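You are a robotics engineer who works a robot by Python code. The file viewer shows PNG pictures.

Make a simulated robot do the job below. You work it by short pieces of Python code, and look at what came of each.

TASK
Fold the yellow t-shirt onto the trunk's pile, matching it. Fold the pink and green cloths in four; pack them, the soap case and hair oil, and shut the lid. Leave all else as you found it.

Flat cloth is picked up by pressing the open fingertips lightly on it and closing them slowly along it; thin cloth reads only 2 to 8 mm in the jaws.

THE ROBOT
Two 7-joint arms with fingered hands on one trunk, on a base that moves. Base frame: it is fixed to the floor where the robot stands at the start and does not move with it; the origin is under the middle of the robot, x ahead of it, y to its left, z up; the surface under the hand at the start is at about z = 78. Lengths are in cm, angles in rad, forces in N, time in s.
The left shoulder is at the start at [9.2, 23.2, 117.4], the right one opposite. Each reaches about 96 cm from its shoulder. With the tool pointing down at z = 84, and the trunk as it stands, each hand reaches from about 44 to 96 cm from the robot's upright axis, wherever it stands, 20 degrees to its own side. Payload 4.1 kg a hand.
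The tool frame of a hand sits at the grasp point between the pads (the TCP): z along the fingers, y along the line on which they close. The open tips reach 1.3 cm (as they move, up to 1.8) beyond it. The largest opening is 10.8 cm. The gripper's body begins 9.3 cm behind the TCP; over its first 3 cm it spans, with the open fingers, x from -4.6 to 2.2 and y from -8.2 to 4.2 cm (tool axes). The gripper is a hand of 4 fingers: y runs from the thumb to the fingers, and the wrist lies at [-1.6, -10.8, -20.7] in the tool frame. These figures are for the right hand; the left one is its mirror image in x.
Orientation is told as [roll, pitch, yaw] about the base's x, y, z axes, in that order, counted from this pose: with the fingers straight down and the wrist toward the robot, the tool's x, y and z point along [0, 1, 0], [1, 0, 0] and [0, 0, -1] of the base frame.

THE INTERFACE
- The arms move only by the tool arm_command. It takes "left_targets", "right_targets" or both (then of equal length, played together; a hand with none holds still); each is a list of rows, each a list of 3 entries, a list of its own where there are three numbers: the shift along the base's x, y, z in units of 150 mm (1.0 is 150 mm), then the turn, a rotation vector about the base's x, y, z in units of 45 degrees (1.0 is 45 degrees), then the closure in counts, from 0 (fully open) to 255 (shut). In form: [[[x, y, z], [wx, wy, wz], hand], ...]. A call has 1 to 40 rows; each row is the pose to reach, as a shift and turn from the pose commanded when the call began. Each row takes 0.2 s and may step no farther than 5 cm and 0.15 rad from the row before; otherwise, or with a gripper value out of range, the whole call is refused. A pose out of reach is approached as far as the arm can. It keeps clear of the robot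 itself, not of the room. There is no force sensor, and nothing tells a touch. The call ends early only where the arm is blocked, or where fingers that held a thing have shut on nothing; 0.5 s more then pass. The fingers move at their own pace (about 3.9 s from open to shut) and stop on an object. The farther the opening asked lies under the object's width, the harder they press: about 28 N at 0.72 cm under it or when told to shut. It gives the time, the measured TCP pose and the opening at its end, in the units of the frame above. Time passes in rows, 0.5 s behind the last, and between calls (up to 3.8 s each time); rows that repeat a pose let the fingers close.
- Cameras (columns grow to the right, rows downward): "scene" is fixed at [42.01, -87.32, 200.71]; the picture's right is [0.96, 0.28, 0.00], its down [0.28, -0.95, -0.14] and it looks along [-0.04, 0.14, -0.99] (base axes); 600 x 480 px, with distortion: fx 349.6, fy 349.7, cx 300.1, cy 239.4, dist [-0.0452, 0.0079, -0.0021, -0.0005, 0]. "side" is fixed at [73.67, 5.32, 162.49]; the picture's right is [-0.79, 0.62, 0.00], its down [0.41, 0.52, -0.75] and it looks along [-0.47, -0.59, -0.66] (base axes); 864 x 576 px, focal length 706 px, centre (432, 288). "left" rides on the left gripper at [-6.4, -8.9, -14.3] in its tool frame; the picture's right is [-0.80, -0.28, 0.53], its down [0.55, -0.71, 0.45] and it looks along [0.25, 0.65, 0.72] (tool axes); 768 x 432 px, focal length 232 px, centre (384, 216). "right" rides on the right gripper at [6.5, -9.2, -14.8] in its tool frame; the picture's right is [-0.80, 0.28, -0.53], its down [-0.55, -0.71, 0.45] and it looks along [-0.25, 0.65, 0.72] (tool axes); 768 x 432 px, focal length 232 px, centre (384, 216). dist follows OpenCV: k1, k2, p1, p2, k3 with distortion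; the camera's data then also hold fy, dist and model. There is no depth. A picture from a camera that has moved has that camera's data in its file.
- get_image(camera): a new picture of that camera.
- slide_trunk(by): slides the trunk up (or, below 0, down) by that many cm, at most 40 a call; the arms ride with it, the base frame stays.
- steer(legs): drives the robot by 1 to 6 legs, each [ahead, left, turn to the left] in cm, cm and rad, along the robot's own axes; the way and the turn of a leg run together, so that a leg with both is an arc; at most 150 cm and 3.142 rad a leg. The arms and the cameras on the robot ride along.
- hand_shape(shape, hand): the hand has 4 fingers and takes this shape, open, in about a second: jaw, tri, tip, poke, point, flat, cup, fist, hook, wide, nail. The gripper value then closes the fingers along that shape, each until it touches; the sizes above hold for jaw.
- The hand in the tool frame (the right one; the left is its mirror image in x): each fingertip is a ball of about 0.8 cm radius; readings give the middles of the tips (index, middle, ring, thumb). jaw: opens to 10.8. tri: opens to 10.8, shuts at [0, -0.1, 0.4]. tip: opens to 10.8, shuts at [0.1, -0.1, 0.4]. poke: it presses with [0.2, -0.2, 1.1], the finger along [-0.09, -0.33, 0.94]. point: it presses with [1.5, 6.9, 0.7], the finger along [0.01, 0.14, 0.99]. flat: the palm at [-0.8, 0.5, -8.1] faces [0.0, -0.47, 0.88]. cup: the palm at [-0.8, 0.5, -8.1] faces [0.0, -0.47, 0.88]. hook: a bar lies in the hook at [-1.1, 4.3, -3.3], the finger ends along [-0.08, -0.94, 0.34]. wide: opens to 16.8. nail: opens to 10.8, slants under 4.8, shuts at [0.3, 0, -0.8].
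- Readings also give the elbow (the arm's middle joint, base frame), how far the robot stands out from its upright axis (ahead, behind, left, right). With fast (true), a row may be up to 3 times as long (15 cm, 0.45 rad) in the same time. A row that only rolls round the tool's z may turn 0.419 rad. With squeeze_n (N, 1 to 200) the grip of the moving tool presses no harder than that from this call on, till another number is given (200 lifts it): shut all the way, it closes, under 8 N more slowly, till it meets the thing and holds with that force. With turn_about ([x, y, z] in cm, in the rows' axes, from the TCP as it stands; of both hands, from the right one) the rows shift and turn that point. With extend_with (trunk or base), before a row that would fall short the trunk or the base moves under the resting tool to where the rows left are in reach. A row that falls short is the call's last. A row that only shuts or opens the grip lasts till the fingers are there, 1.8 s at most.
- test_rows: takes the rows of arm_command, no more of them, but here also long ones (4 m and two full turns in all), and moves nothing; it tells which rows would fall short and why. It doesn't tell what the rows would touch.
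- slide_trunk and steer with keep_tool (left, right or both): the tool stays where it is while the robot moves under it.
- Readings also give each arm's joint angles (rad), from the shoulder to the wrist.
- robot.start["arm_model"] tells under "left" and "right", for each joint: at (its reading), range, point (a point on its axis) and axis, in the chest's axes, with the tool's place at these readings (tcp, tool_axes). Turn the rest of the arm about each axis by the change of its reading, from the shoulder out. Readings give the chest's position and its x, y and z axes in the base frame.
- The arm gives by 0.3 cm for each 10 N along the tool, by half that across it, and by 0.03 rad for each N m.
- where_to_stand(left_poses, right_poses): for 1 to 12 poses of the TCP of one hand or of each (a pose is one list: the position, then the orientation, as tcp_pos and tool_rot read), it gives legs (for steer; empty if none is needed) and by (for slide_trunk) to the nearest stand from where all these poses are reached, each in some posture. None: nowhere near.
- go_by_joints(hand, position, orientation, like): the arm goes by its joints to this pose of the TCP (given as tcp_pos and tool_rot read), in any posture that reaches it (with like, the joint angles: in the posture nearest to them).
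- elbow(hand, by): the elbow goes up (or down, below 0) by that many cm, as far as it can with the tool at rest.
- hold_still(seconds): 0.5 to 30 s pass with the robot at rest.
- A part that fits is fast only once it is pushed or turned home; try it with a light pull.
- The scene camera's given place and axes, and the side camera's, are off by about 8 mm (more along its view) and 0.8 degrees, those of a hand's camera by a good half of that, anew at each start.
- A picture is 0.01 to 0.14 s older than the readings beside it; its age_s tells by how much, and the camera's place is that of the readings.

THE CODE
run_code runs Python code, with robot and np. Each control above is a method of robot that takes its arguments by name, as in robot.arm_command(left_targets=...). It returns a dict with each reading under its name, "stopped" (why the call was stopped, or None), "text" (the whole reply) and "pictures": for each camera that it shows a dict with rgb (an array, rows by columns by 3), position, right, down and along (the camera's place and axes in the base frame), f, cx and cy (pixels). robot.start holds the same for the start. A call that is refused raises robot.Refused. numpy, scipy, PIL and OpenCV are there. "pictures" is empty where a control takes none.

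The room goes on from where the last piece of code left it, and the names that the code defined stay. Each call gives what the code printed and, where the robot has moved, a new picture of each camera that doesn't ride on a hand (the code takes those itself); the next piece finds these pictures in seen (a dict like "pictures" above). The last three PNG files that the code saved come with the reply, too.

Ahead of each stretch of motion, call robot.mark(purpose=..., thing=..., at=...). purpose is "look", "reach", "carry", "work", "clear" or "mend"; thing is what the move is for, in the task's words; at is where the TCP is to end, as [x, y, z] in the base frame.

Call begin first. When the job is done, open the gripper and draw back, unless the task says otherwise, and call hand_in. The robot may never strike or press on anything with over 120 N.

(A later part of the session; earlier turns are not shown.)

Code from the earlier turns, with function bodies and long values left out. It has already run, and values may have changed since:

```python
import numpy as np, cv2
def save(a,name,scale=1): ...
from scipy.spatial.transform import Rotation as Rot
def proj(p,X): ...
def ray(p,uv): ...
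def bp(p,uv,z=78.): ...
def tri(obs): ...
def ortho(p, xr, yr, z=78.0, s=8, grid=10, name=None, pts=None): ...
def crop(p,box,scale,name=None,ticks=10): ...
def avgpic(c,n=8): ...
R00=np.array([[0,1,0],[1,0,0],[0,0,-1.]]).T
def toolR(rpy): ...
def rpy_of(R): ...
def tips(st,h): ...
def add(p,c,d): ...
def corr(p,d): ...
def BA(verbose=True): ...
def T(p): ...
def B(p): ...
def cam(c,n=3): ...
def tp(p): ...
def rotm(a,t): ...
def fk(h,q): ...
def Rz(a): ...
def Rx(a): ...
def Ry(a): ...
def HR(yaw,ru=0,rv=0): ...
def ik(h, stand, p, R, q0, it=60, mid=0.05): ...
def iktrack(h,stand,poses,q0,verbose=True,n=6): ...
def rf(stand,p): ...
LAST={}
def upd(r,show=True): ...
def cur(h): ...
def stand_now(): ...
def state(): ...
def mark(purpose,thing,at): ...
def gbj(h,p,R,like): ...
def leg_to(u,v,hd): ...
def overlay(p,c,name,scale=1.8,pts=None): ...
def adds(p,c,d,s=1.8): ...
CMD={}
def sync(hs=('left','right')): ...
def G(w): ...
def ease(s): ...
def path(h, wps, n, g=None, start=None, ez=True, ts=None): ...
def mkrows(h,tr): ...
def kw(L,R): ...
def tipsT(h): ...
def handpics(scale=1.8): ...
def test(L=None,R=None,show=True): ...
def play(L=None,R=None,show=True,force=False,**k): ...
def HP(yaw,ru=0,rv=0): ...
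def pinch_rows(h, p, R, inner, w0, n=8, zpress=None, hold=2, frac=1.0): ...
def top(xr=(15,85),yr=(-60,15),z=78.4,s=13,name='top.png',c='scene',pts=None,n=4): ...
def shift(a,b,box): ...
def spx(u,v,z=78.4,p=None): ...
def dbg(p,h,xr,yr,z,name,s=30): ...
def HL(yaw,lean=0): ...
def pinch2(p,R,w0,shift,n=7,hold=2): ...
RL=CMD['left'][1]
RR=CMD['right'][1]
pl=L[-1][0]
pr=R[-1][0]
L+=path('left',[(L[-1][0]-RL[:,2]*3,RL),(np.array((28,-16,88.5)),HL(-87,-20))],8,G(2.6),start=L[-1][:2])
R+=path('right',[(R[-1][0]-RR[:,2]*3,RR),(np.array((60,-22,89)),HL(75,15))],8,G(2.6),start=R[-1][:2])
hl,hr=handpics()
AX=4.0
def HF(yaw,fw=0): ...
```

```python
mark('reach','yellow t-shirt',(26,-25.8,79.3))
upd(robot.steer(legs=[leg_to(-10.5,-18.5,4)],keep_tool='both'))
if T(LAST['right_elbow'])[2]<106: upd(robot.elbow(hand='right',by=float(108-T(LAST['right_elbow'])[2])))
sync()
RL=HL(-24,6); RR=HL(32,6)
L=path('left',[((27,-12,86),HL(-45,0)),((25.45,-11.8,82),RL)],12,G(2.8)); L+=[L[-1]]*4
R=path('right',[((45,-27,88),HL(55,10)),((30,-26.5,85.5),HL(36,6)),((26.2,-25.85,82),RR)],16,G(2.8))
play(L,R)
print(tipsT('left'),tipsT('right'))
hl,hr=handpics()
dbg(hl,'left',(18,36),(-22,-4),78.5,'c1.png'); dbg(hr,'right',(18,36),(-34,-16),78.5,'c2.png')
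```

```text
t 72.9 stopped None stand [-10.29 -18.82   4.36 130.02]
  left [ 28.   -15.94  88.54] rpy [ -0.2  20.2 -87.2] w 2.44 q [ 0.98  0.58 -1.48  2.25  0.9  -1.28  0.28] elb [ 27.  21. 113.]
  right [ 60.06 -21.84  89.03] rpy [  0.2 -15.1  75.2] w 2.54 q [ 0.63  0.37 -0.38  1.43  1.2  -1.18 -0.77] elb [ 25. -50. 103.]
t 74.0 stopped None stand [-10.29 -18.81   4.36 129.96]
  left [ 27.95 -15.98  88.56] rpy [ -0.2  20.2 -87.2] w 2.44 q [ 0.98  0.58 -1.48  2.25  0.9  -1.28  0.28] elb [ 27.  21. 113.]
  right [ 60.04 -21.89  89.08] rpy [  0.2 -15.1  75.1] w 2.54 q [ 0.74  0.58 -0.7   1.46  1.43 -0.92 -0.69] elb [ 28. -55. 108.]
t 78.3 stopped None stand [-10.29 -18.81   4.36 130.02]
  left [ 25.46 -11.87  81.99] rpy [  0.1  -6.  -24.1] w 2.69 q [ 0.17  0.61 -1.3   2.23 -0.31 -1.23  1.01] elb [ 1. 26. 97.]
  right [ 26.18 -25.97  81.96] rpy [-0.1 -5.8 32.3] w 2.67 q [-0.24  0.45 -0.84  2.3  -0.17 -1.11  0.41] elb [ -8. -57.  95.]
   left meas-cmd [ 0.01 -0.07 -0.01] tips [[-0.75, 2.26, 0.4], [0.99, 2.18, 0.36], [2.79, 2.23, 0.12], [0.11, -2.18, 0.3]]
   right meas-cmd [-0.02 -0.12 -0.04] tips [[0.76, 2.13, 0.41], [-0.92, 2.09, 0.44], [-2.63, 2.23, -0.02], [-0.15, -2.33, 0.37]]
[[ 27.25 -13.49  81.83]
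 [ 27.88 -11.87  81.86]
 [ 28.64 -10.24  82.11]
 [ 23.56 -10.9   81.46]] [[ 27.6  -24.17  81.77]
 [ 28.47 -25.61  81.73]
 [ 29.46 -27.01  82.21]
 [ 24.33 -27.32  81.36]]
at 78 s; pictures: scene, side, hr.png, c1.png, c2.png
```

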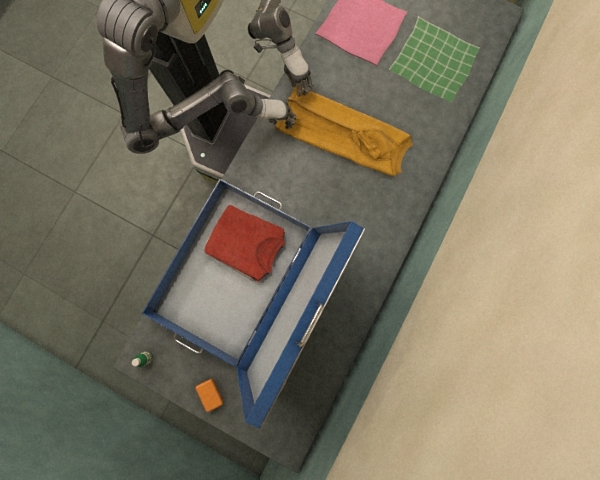

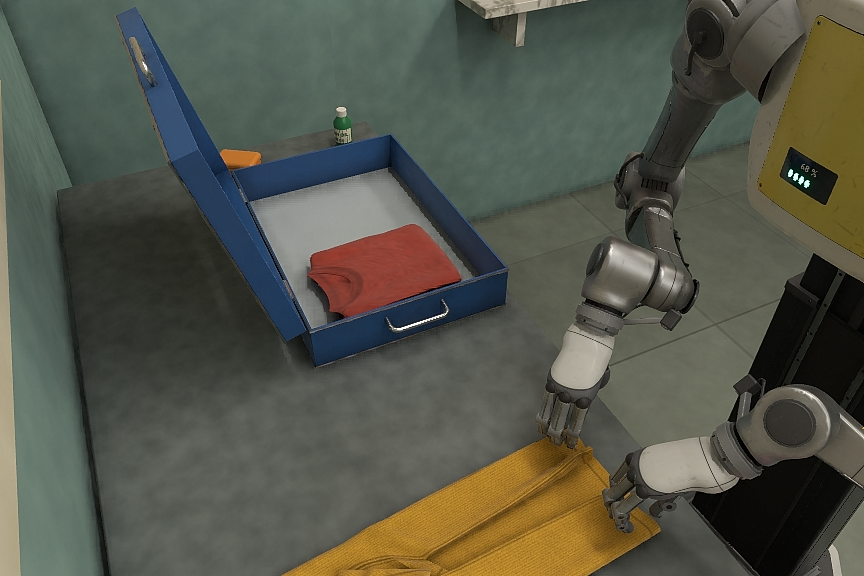

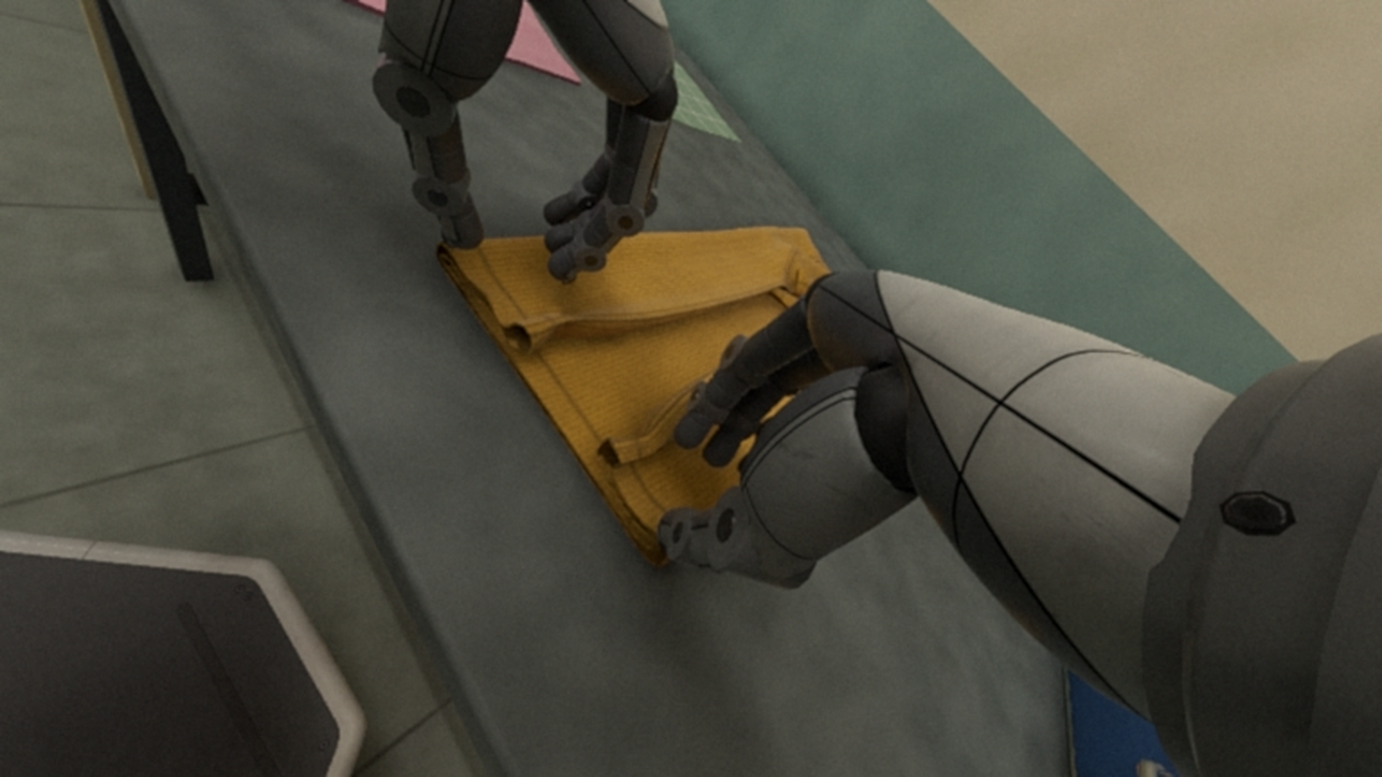

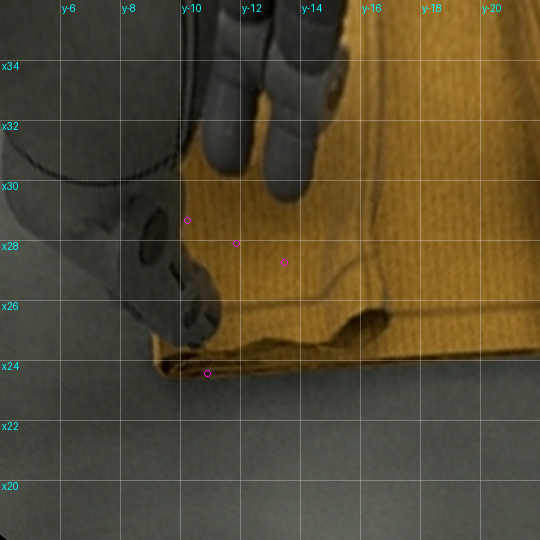

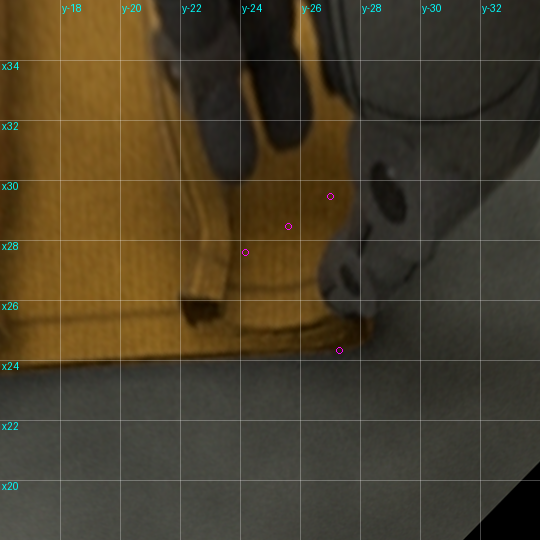

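```python
def pinch2(p,R,w0,shift,n=7,hold=2,R1=None):
    y=R[:,1].copy(); y[2]=0; y/=np.linalg.norm(y); p=np.array(p,float); rows=[]
    for i in range(1,n+hold+1):
        Ri=R if R1 is None else Rot.from_rotvec(Rot.from_matrix(R1@R.T).as_rotvec()*min(1,i/n)).as_matrix()@R
        rows.append((p+y*shift*np.clip((i-1)/n,0,1),Ri,G(w0*max(0,1-i/n))))
    return rows
L=path('left',[((25.2,-11.8,79.15),RL)],5); R=path('right',[((25.95,-25.8,79.15),RR)],5)
play(L,R)
mark('work','yellow t-shirt',(68.5,-22.6,82.5))
L=pinch2(L[-1][0],RL,2.8,1.2); R=pinch2(R[-1][0],RR,2.8,1.2)
play(L,R,squeeze_n=14)
L=path('left',[((27,-12.1,82),HF(-28,-3)),((29,-11.9,86),HF(-28,2))],6); R=path('right',[((27.7,-25.2,82),HF(28,-3)),((29.8,-25.0,86),HF(28,2))],6)
play(L,R)
hl,hr=handpics()
```

```text
t 79.8 stopped None stand [-10.29 -18.81   4.36 130.06]
  left [ 25.14 -11.81  79.67] rpy [  0.2  -5.9 -24.2] w 2.79 q [ 0.14  0.6  -1.3   2.16 -0.34 -1.16  1.02] elb [-0. 25. 97.]
  right [ 25.86 -25.95  79.42] rpy [-0.2 -5.8 32.3] w 2.77 q [-0.27  0.44 -0.83  2.23 -0.19 -1.03  0.42] elb [ -9. -56.  95.]
   left meas-cmd [-0.06 -0.01  0.52] tips [[-0.91, 2.2, 0.4], [0.99, 2.18, 0.36], [2.79, 2.23, 0.12], [0.16, -2.13, 0.3]]
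   right meas-cmd [-0.09 -0.15  0.27] tips [[0.9, 2.05, 0.4], [-0.9, 2.23, 0.39], [-2.63, 2.23, -0.02], [-0.03, -2.26, 0.36]]
t 82.3 stopped None stand [-10.29 -18.81   4.36 130.03]
  left [ 26.26 -12.37  79.48] rpy [  0.   -6.2 -24.1] w 0.76 q [ 0.16  0.58 -1.29  2.14 -0.33 -1.15  1.02] elb [ 1. 25. 97.]
  right [ 26.89 -25.26  79.25] rpy [-0.2 -5.9 32.2] w 1.36 q [-0.24  0.42 -0.83  2.2  -0.18 -1.03  0.42] elb [ -8. -56.  95.]
   left meas-cmd [-0.03 -0.08  0.33] tips [[-0.75, 0.91, 0.38], [0.86, 0.75, 0.32], [2.67, 0.64, 0.15], [-0.24, -0.48, 0.09]]
   right meas-cmd [-0.08 -0.1   0.1 ] tips [[0.81, 1.12, 0.31], [-1.0, 1.18, 0.28], [-2.66, 1.06, -0.03], [0.17, -0.52, 0.04]]
t 84.1 stopped None stand [-10.29 -18.81   4.36 129.96]
  left [ 29.   -11.97  85.97] rpy [ -0.9   1.9 -24.2] w 0.71 q [ 0.33  0.56 -1.21  2.3   0.02 -1.46  0.94] elb [ 8. 24. 98.]
  right [ 29.76 -25.11  85.95] rpy [ 1.2  1.8 32.2] w 0.78 q [-0.04  0.38 -0.78  2.35  0.03 -1.46  0.41] elb [ -0. -54.  94.]
   left meas-cmd [ 0.   -0.07 -0.03] tips [[-0.75, 0.91, 0.38], [0.95, 0.65, 0.19], [2.76, 0.52, 0.1], [-0.24, -0.48, 0.09]]
   right meas-cmd [-0.04 -0.11 -0.05] tips [[0.73, 1.1, 0.42], [-0.89, 1.24, 0.36], [-2.71, 0.64, -0.03], [0.14, -0.46, 0.1]]
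at 84 s; pictures: scene, side, hl.png, hr.png
```

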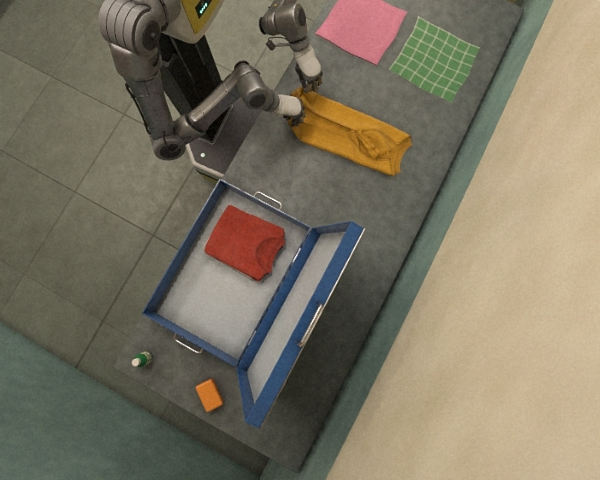

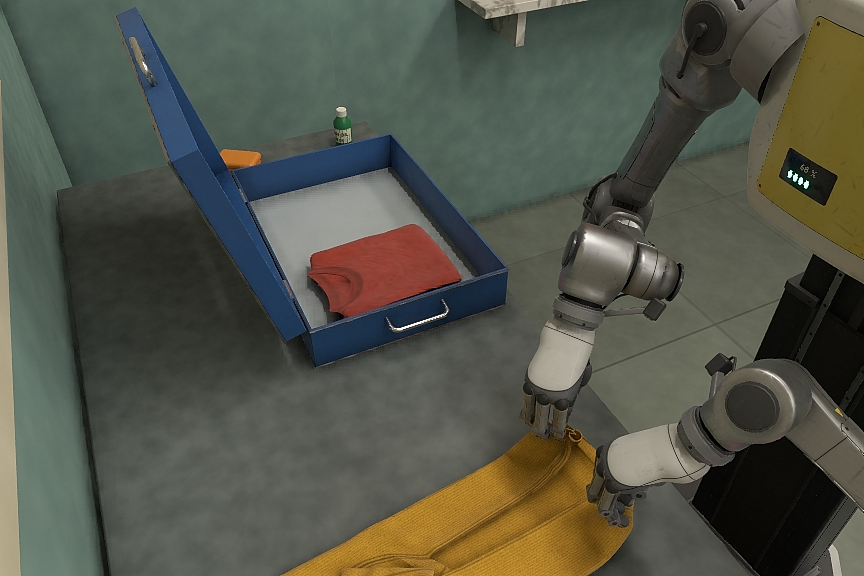

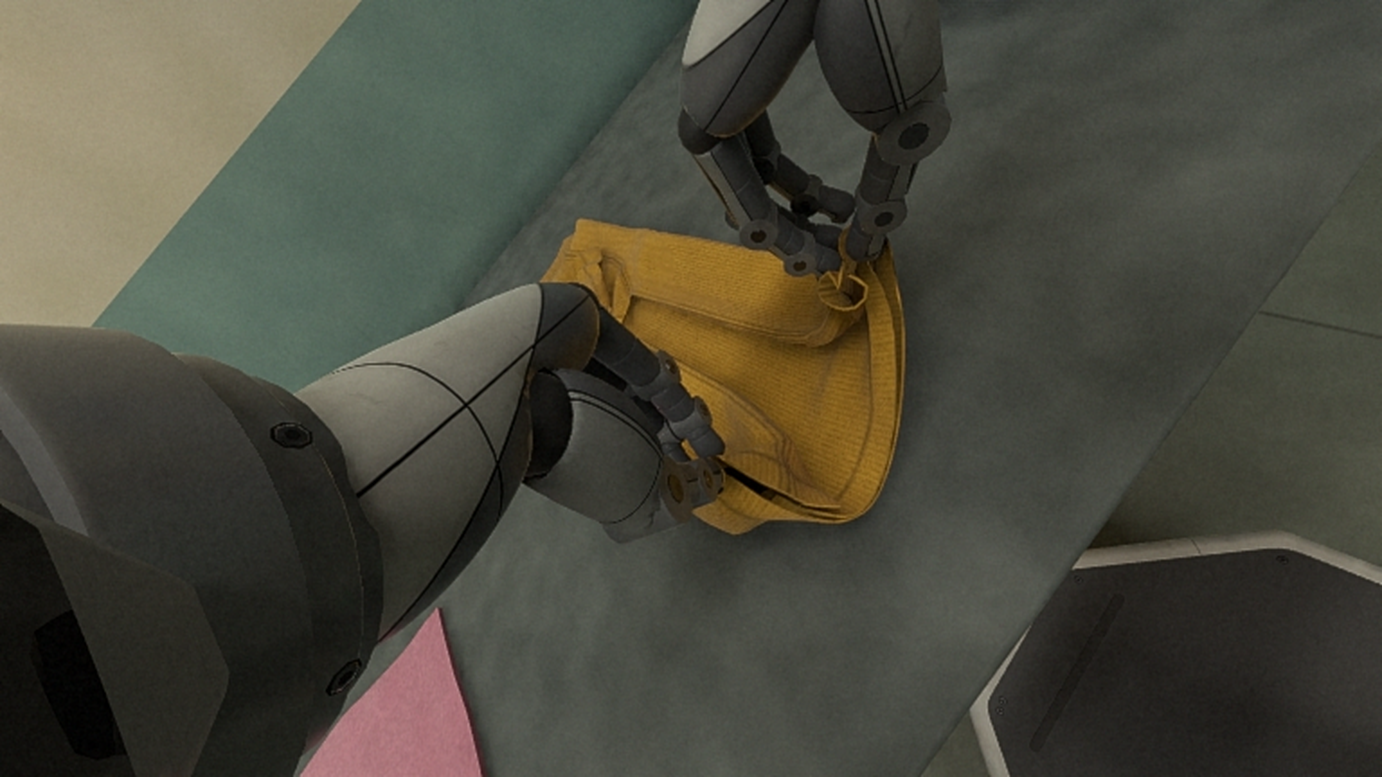

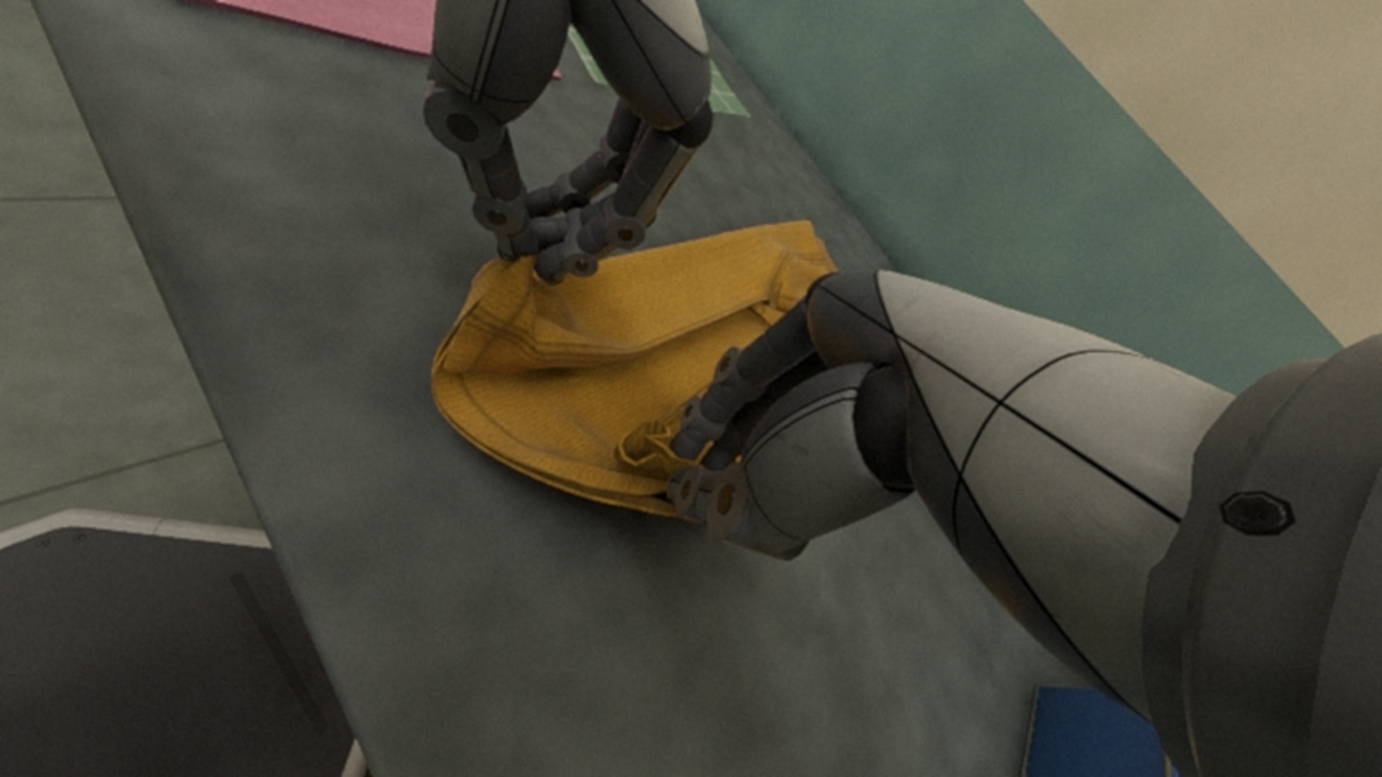

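```python
def cl(u): return -18.7+(u-24.2)*np.tan(np.radians(AX))
def two(u,z,hs,fw,yaw=28):
    c=np.array((u,cl(u),z)); d=Rz(AX)@np.array((0,hs,0))
    return (c+d,HF(-yaw,fw)),(c-d,HF(yaw,fw))
W=[two(35,93,8.6,7),two(42,97.5,8.9,13)]
L=path('left',[w[0] for w in W],10); R=path('right',[w[1] for w in W],10)
play(L,R)
hl,hr=handpics(); Sx=top(xr=(15,85),yr=(-45,25),s=14)
```

```text
t 86.8 stopped None stand [-10.29 -18.81   4.36 130.05]
  left [41.45 -8.65 97.54] rpy [ -6.2  11.2 -24.7] w 0.71 q [ 0.68  0.61 -0.84  2.21  0.73 -1.59  0.86] elb [ 20.  25. 107.]
  right [ 42.59 -26.43  97.48] rpy [ 6.2 11.4 32.8] w 0.76 q [ 0.47  0.46 -0.52  2.23  0.66 -1.8   0.55] elb [ 20. -54. 100.]
   left meas-cmd [ 0.07 -0.07  0.04] tips [[-0.75, 0.91, 0.38], [0.95, 0.65, 0.19], [2.76, 0.52, 0.1], [-0.24, -0.48, 0.09]]
   right meas-cmd [-0.04 -0.1  -0.02] tips [[0.92, 0.97, 0.35], [-0.99, 1.09, 0.43], [-2.71, 0.64, -0.03], [0.13, -0.53, 0.14]]
at 88 s; pictures: scene, side, hl.png, hr.png, top.png
```

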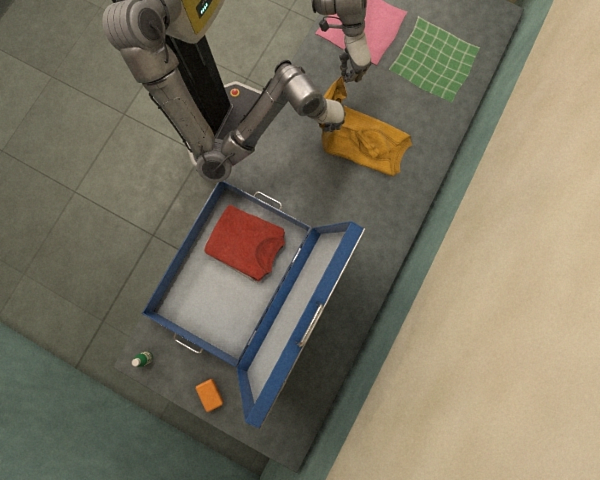

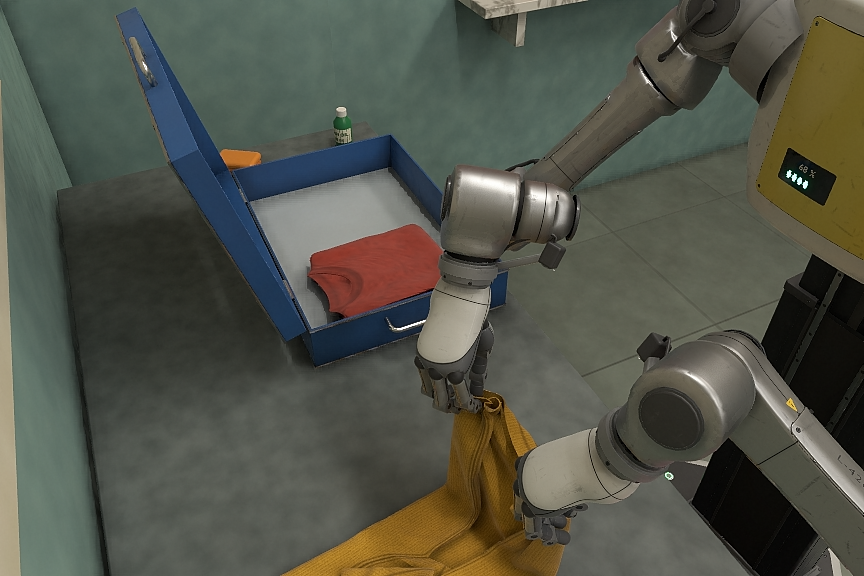

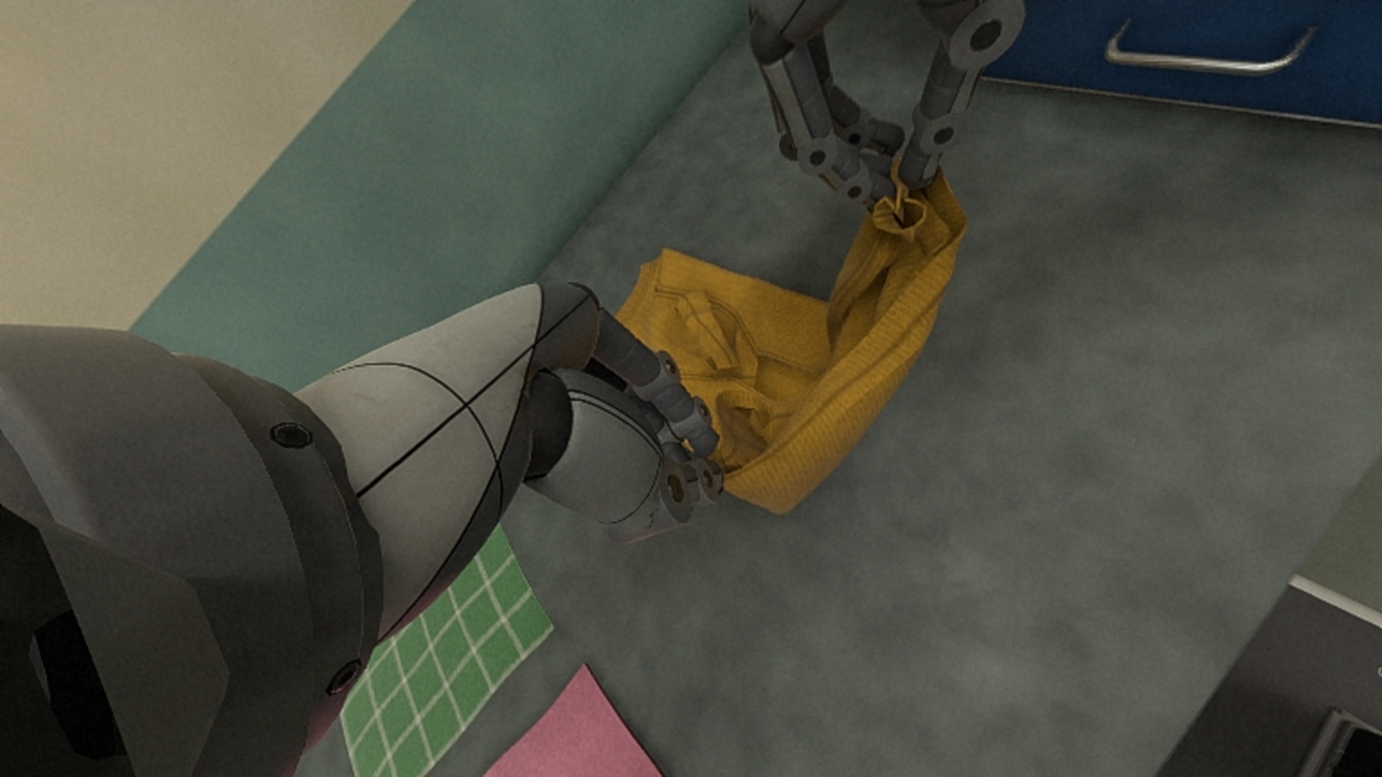

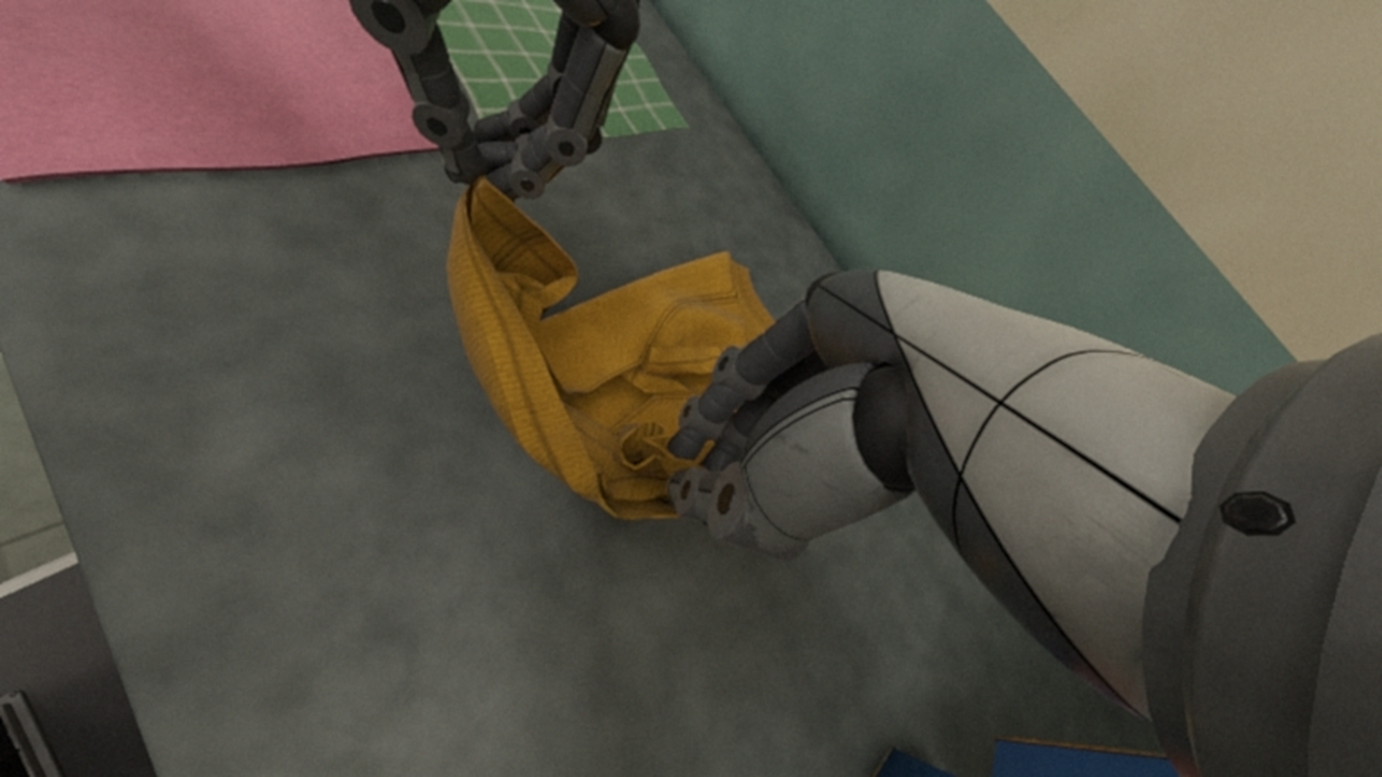

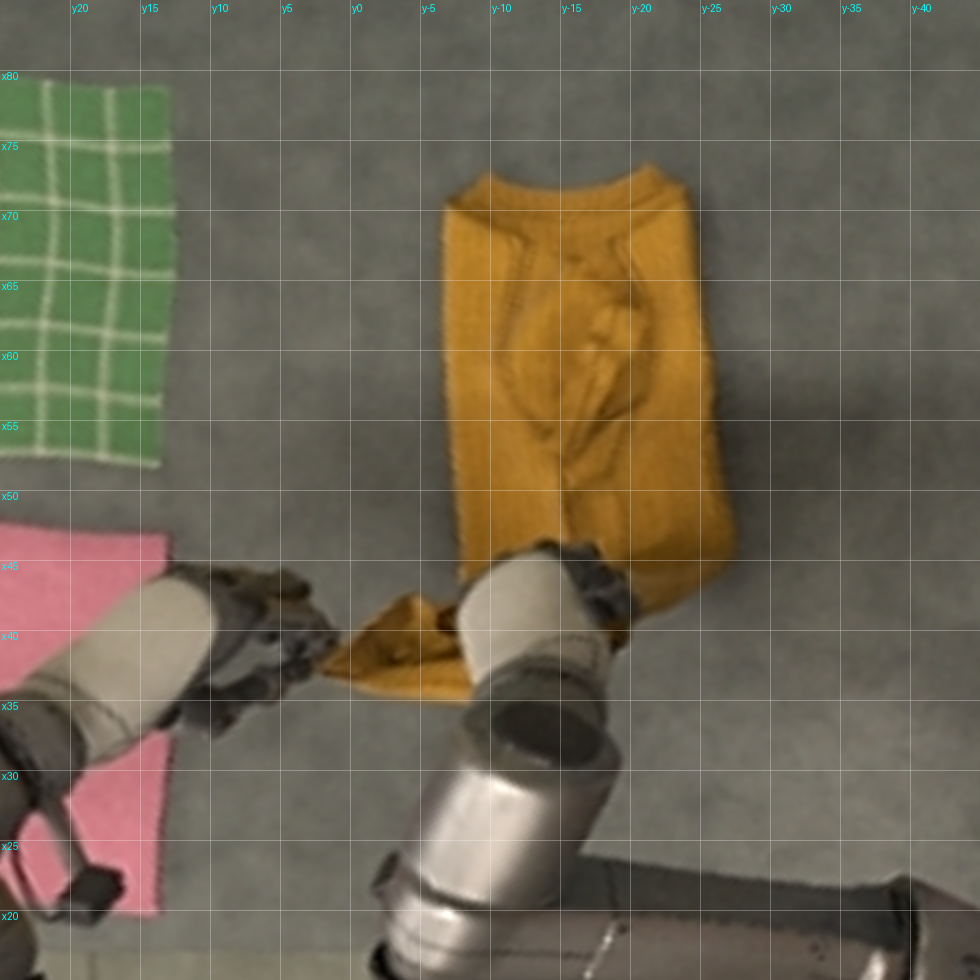

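```python
upd(robot.steer(legs=[[12,0,0]])); sync()
def two2(u,z,hl_,hr_,fw,yaw=28):
    c=np.array((u,cl(u),z)); d=Rz(AX)@np.array((0,1,0))
    return (c+d*hl_,HF(-yaw,fw)),(c-d*hr_,HF(yaw,fw))
W=[two2(61.5,93.5,9.2,8.4,27),two2(67,87,9.2,7.8,38)]
L=path('left',[w[0] for w in W],10); R=path('right',[w[1] for w in W],10)
play(L,R)
hl,hr=handpics(); Sx=top(xr=(15,85),yr=(-45,25),s=14)
```

```text
t 89.7 stopped None stand [  1.35 -17.67   4.31 130.04]
  left [53.22 -7.74 97.52] rpy [ -6.2  11.2 -24.7] w 0.71 q [ 0.68  0.61 -0.84  2.21  0.73 -1.59  0.86] elb [ 32.  26. 107.]
  right [ 54.44 -25.55  97.52] rpy [ 6.3 11.5 32.8] w 0.76 q [ 0.47  0.46 -0.52  2.22  0.66 -1.8   0.55] elb [ 32. -53. 100.]
t 92.4 stopped None stand [  1.34 -17.68   4.31 130.05]
  left [66.4  -6.55 86.98] rpy [-20.4  33.  -30.4] w 0.71 q [ 0.94  0.36 -0.83  1.17  1.18 -1.47  0.37] elb [ 40.  15. 111.]
  right [ 67.59 -23.5   86.98] rpy [20.1 33.1 38.1] w 0.53 q [ 0.84  0.32 -0.59  1.19  1.   -1.61  0.26] elb [ 43. -45. 108.]
   left meas-cmd [ 0.04 -0.02 -0.02] tips [[-0.75, 0.91, 0.38], [0.95, 0.65, 0.19], [2.76, 0.52, 0.1], [-0.24, -0.48, 0.09]]
   right meas-cmd [ 0.05 -0.01 -0.02] tips [[0.84, 1.0, 0.41], [-0.99, 1.09, 0.43], [-2.66, 0.47, 0.08], [0.23, -0.49, 0.2]]
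at 92 s; pictures: scene, side, hl.png, hr.png, top.png
```

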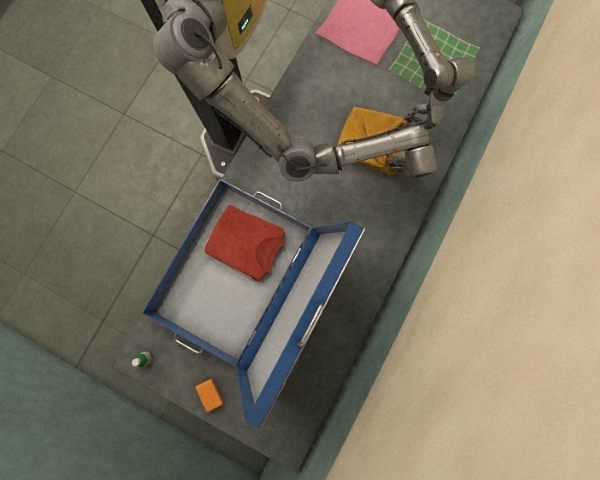

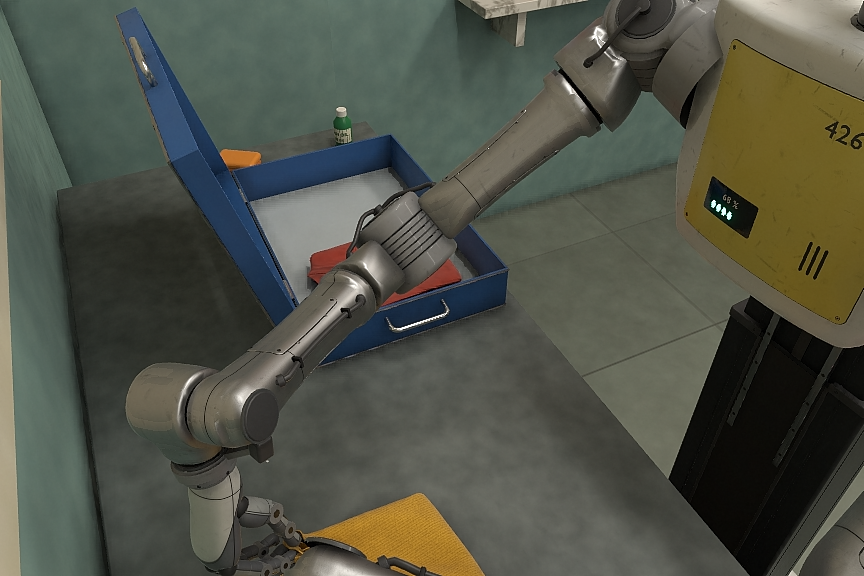

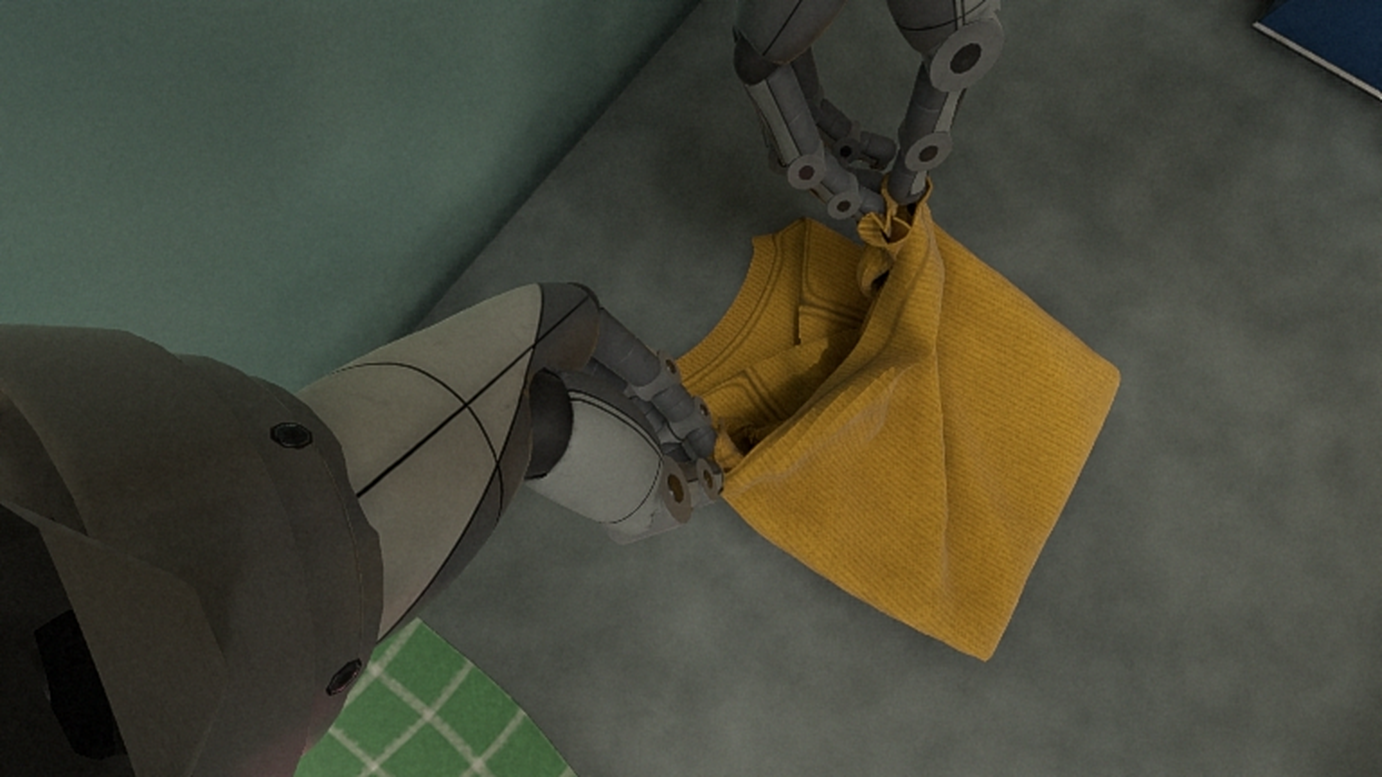

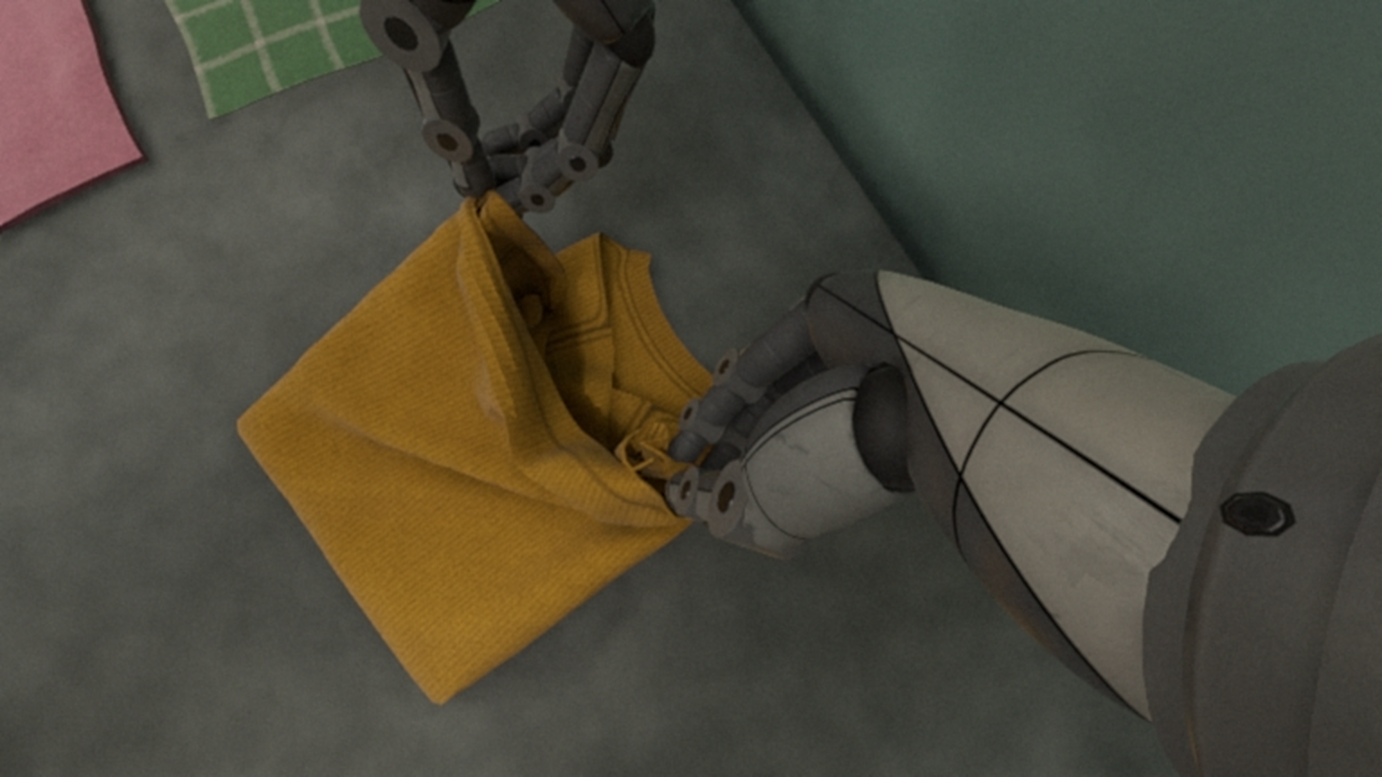

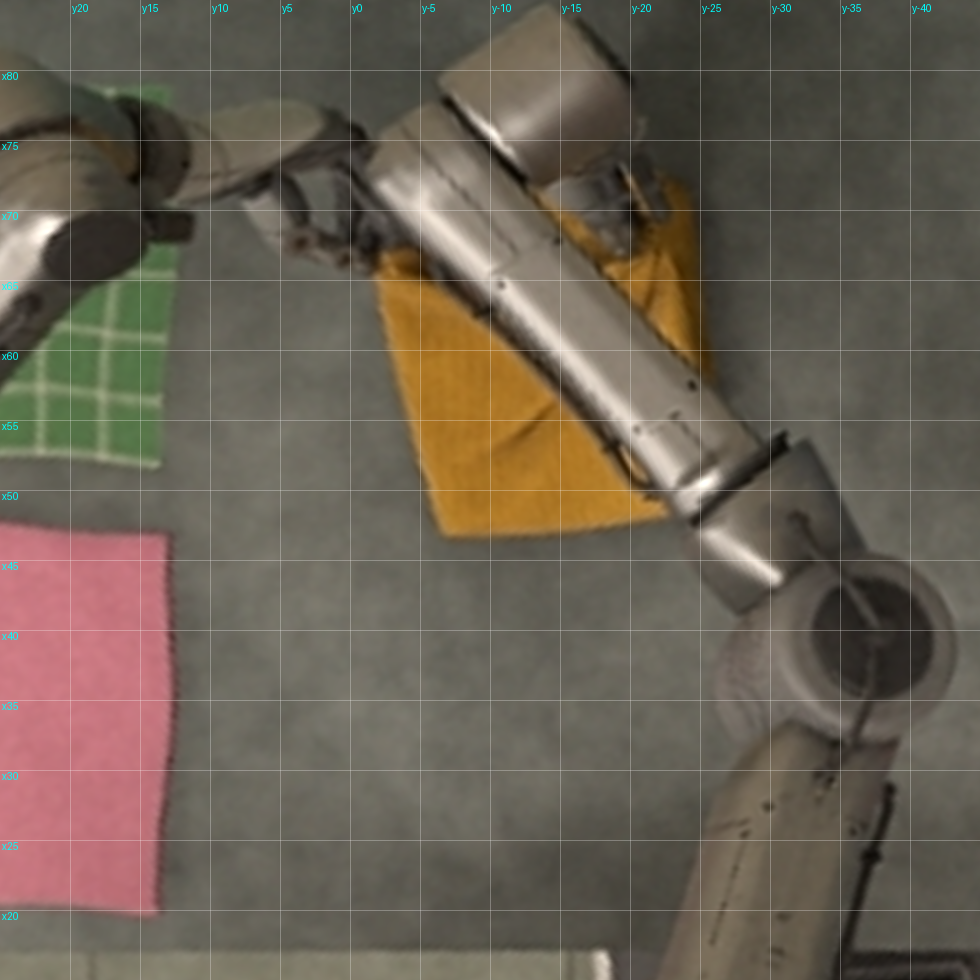

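```python
f=lambda x,y:(x/1.8,y/1.8)
print(tri([(hl,f(988,660)),(hr,f(238,424))]),tri([(hl,f(1120,374)),(hr,f(440,704))]),bp(hl,f(753,238),78.4),bp(hr,f(650,254),78.4))
RL=HF(-28,45); RR=HF(28,45)
L=path('left',[((68.1,-6.5,84.5),HF(-28,42)),((68.8,-6.5,82.0),RL)],6); R=path('right',[((68.8,-23.2,84.5),HF(28,42)),((69.3,-23.0,82.0),RR)],6)
play(L,R)
hl,hr=handpics()
```

```text
(array([47.18, -8.16, 80.85]), [0.08702998226482622, 0.08702998226482991]) (array([ 49.29, -27.37,  79.66]), [0.04346664045810778, 0.04346664045810166]) [ 73.22 -21.08  78.4 ] [72.85 -9.97 78.4 ]
TEST: left hand would fall short: row 5, 6 (row 5: the arm is stretched; short by 0.5 cm and 0.0 rad; the last pose is in reach with the trunk moved by -5.0 cm; with extend_with the robot looks for a place from which the rows are in reach)
Traceback (most recent call last):
  File "code41", line 6, in <module>
    play(L,R)
    ~~~~^^^^^
  File "code16", line 9, in play
    if not force and not test(L,R,False): raise RuntimeError('not played')
                                          ^^^^^^^^^^^^^^^^^^^^^^^^^^^^^^^^
RuntimeError: not played
at 92 s; pictures: scene, side
```

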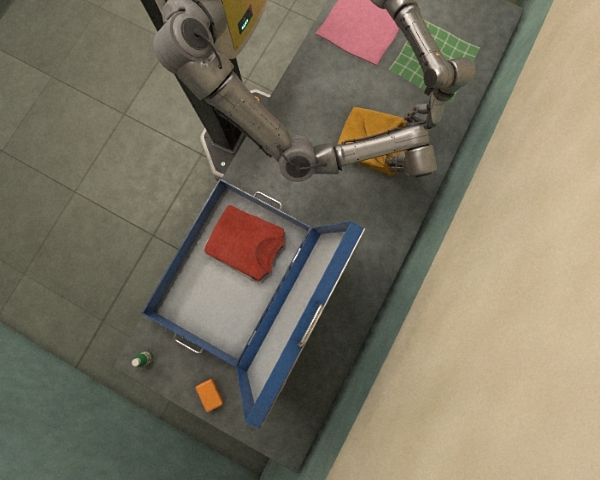

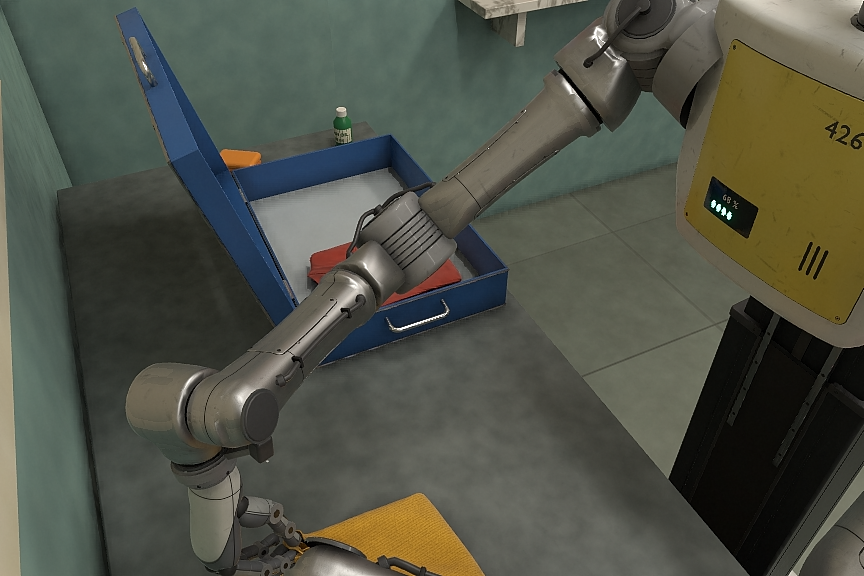

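```python
RL=HF(-28,38); RR=HF(28,38)
L=path('left',[((68.1,-6.6,84.5),RL),((68.8,-6.8,82.0),RL)],6); R=path('right',[((68.4,-23.3,84.5),RR),((68.9,-23.2,82.0),RR)],6)
play(L,R)
hl,hr=handpics()
```

```text
t 94.8 stopped None stand [  1.34 -17.68   4.31 130.05]
  left [68.85 -6.77 81.96] rpy [-20.3  33.  -30.4] w 0.71 q [ 1.    0.23 -0.85  0.82  1.19 -1.35  0.18] elb [ 42.  10. 112.]
  right [ 68.92 -23.2   81.98] rpy [20. 33. 38.] w 0.5 q [ 0.88  0.26 -0.63  0.96  0.99 -1.48  0.15] elb [ 43. -42. 108.]
   left meas-cmd [ 0.05  0.03 -0.04] tips [[-0.75, 0.91, 0.38], [0.95, 0.65, 0.19], [2.76, 0.52, 0.1], [-0.24, -0.48, 0.09]]
   right meas-cmd [ 0.02  0.   -0.02] tips [[0.84, 1.0, 0.41], [-0.99, 1.09, 0.43], [-2.66, 0.47, 0.08], [0.23, -0.49, 0.2]]
at 96 s; pictures: scene, side, hl.png, hr.png
```

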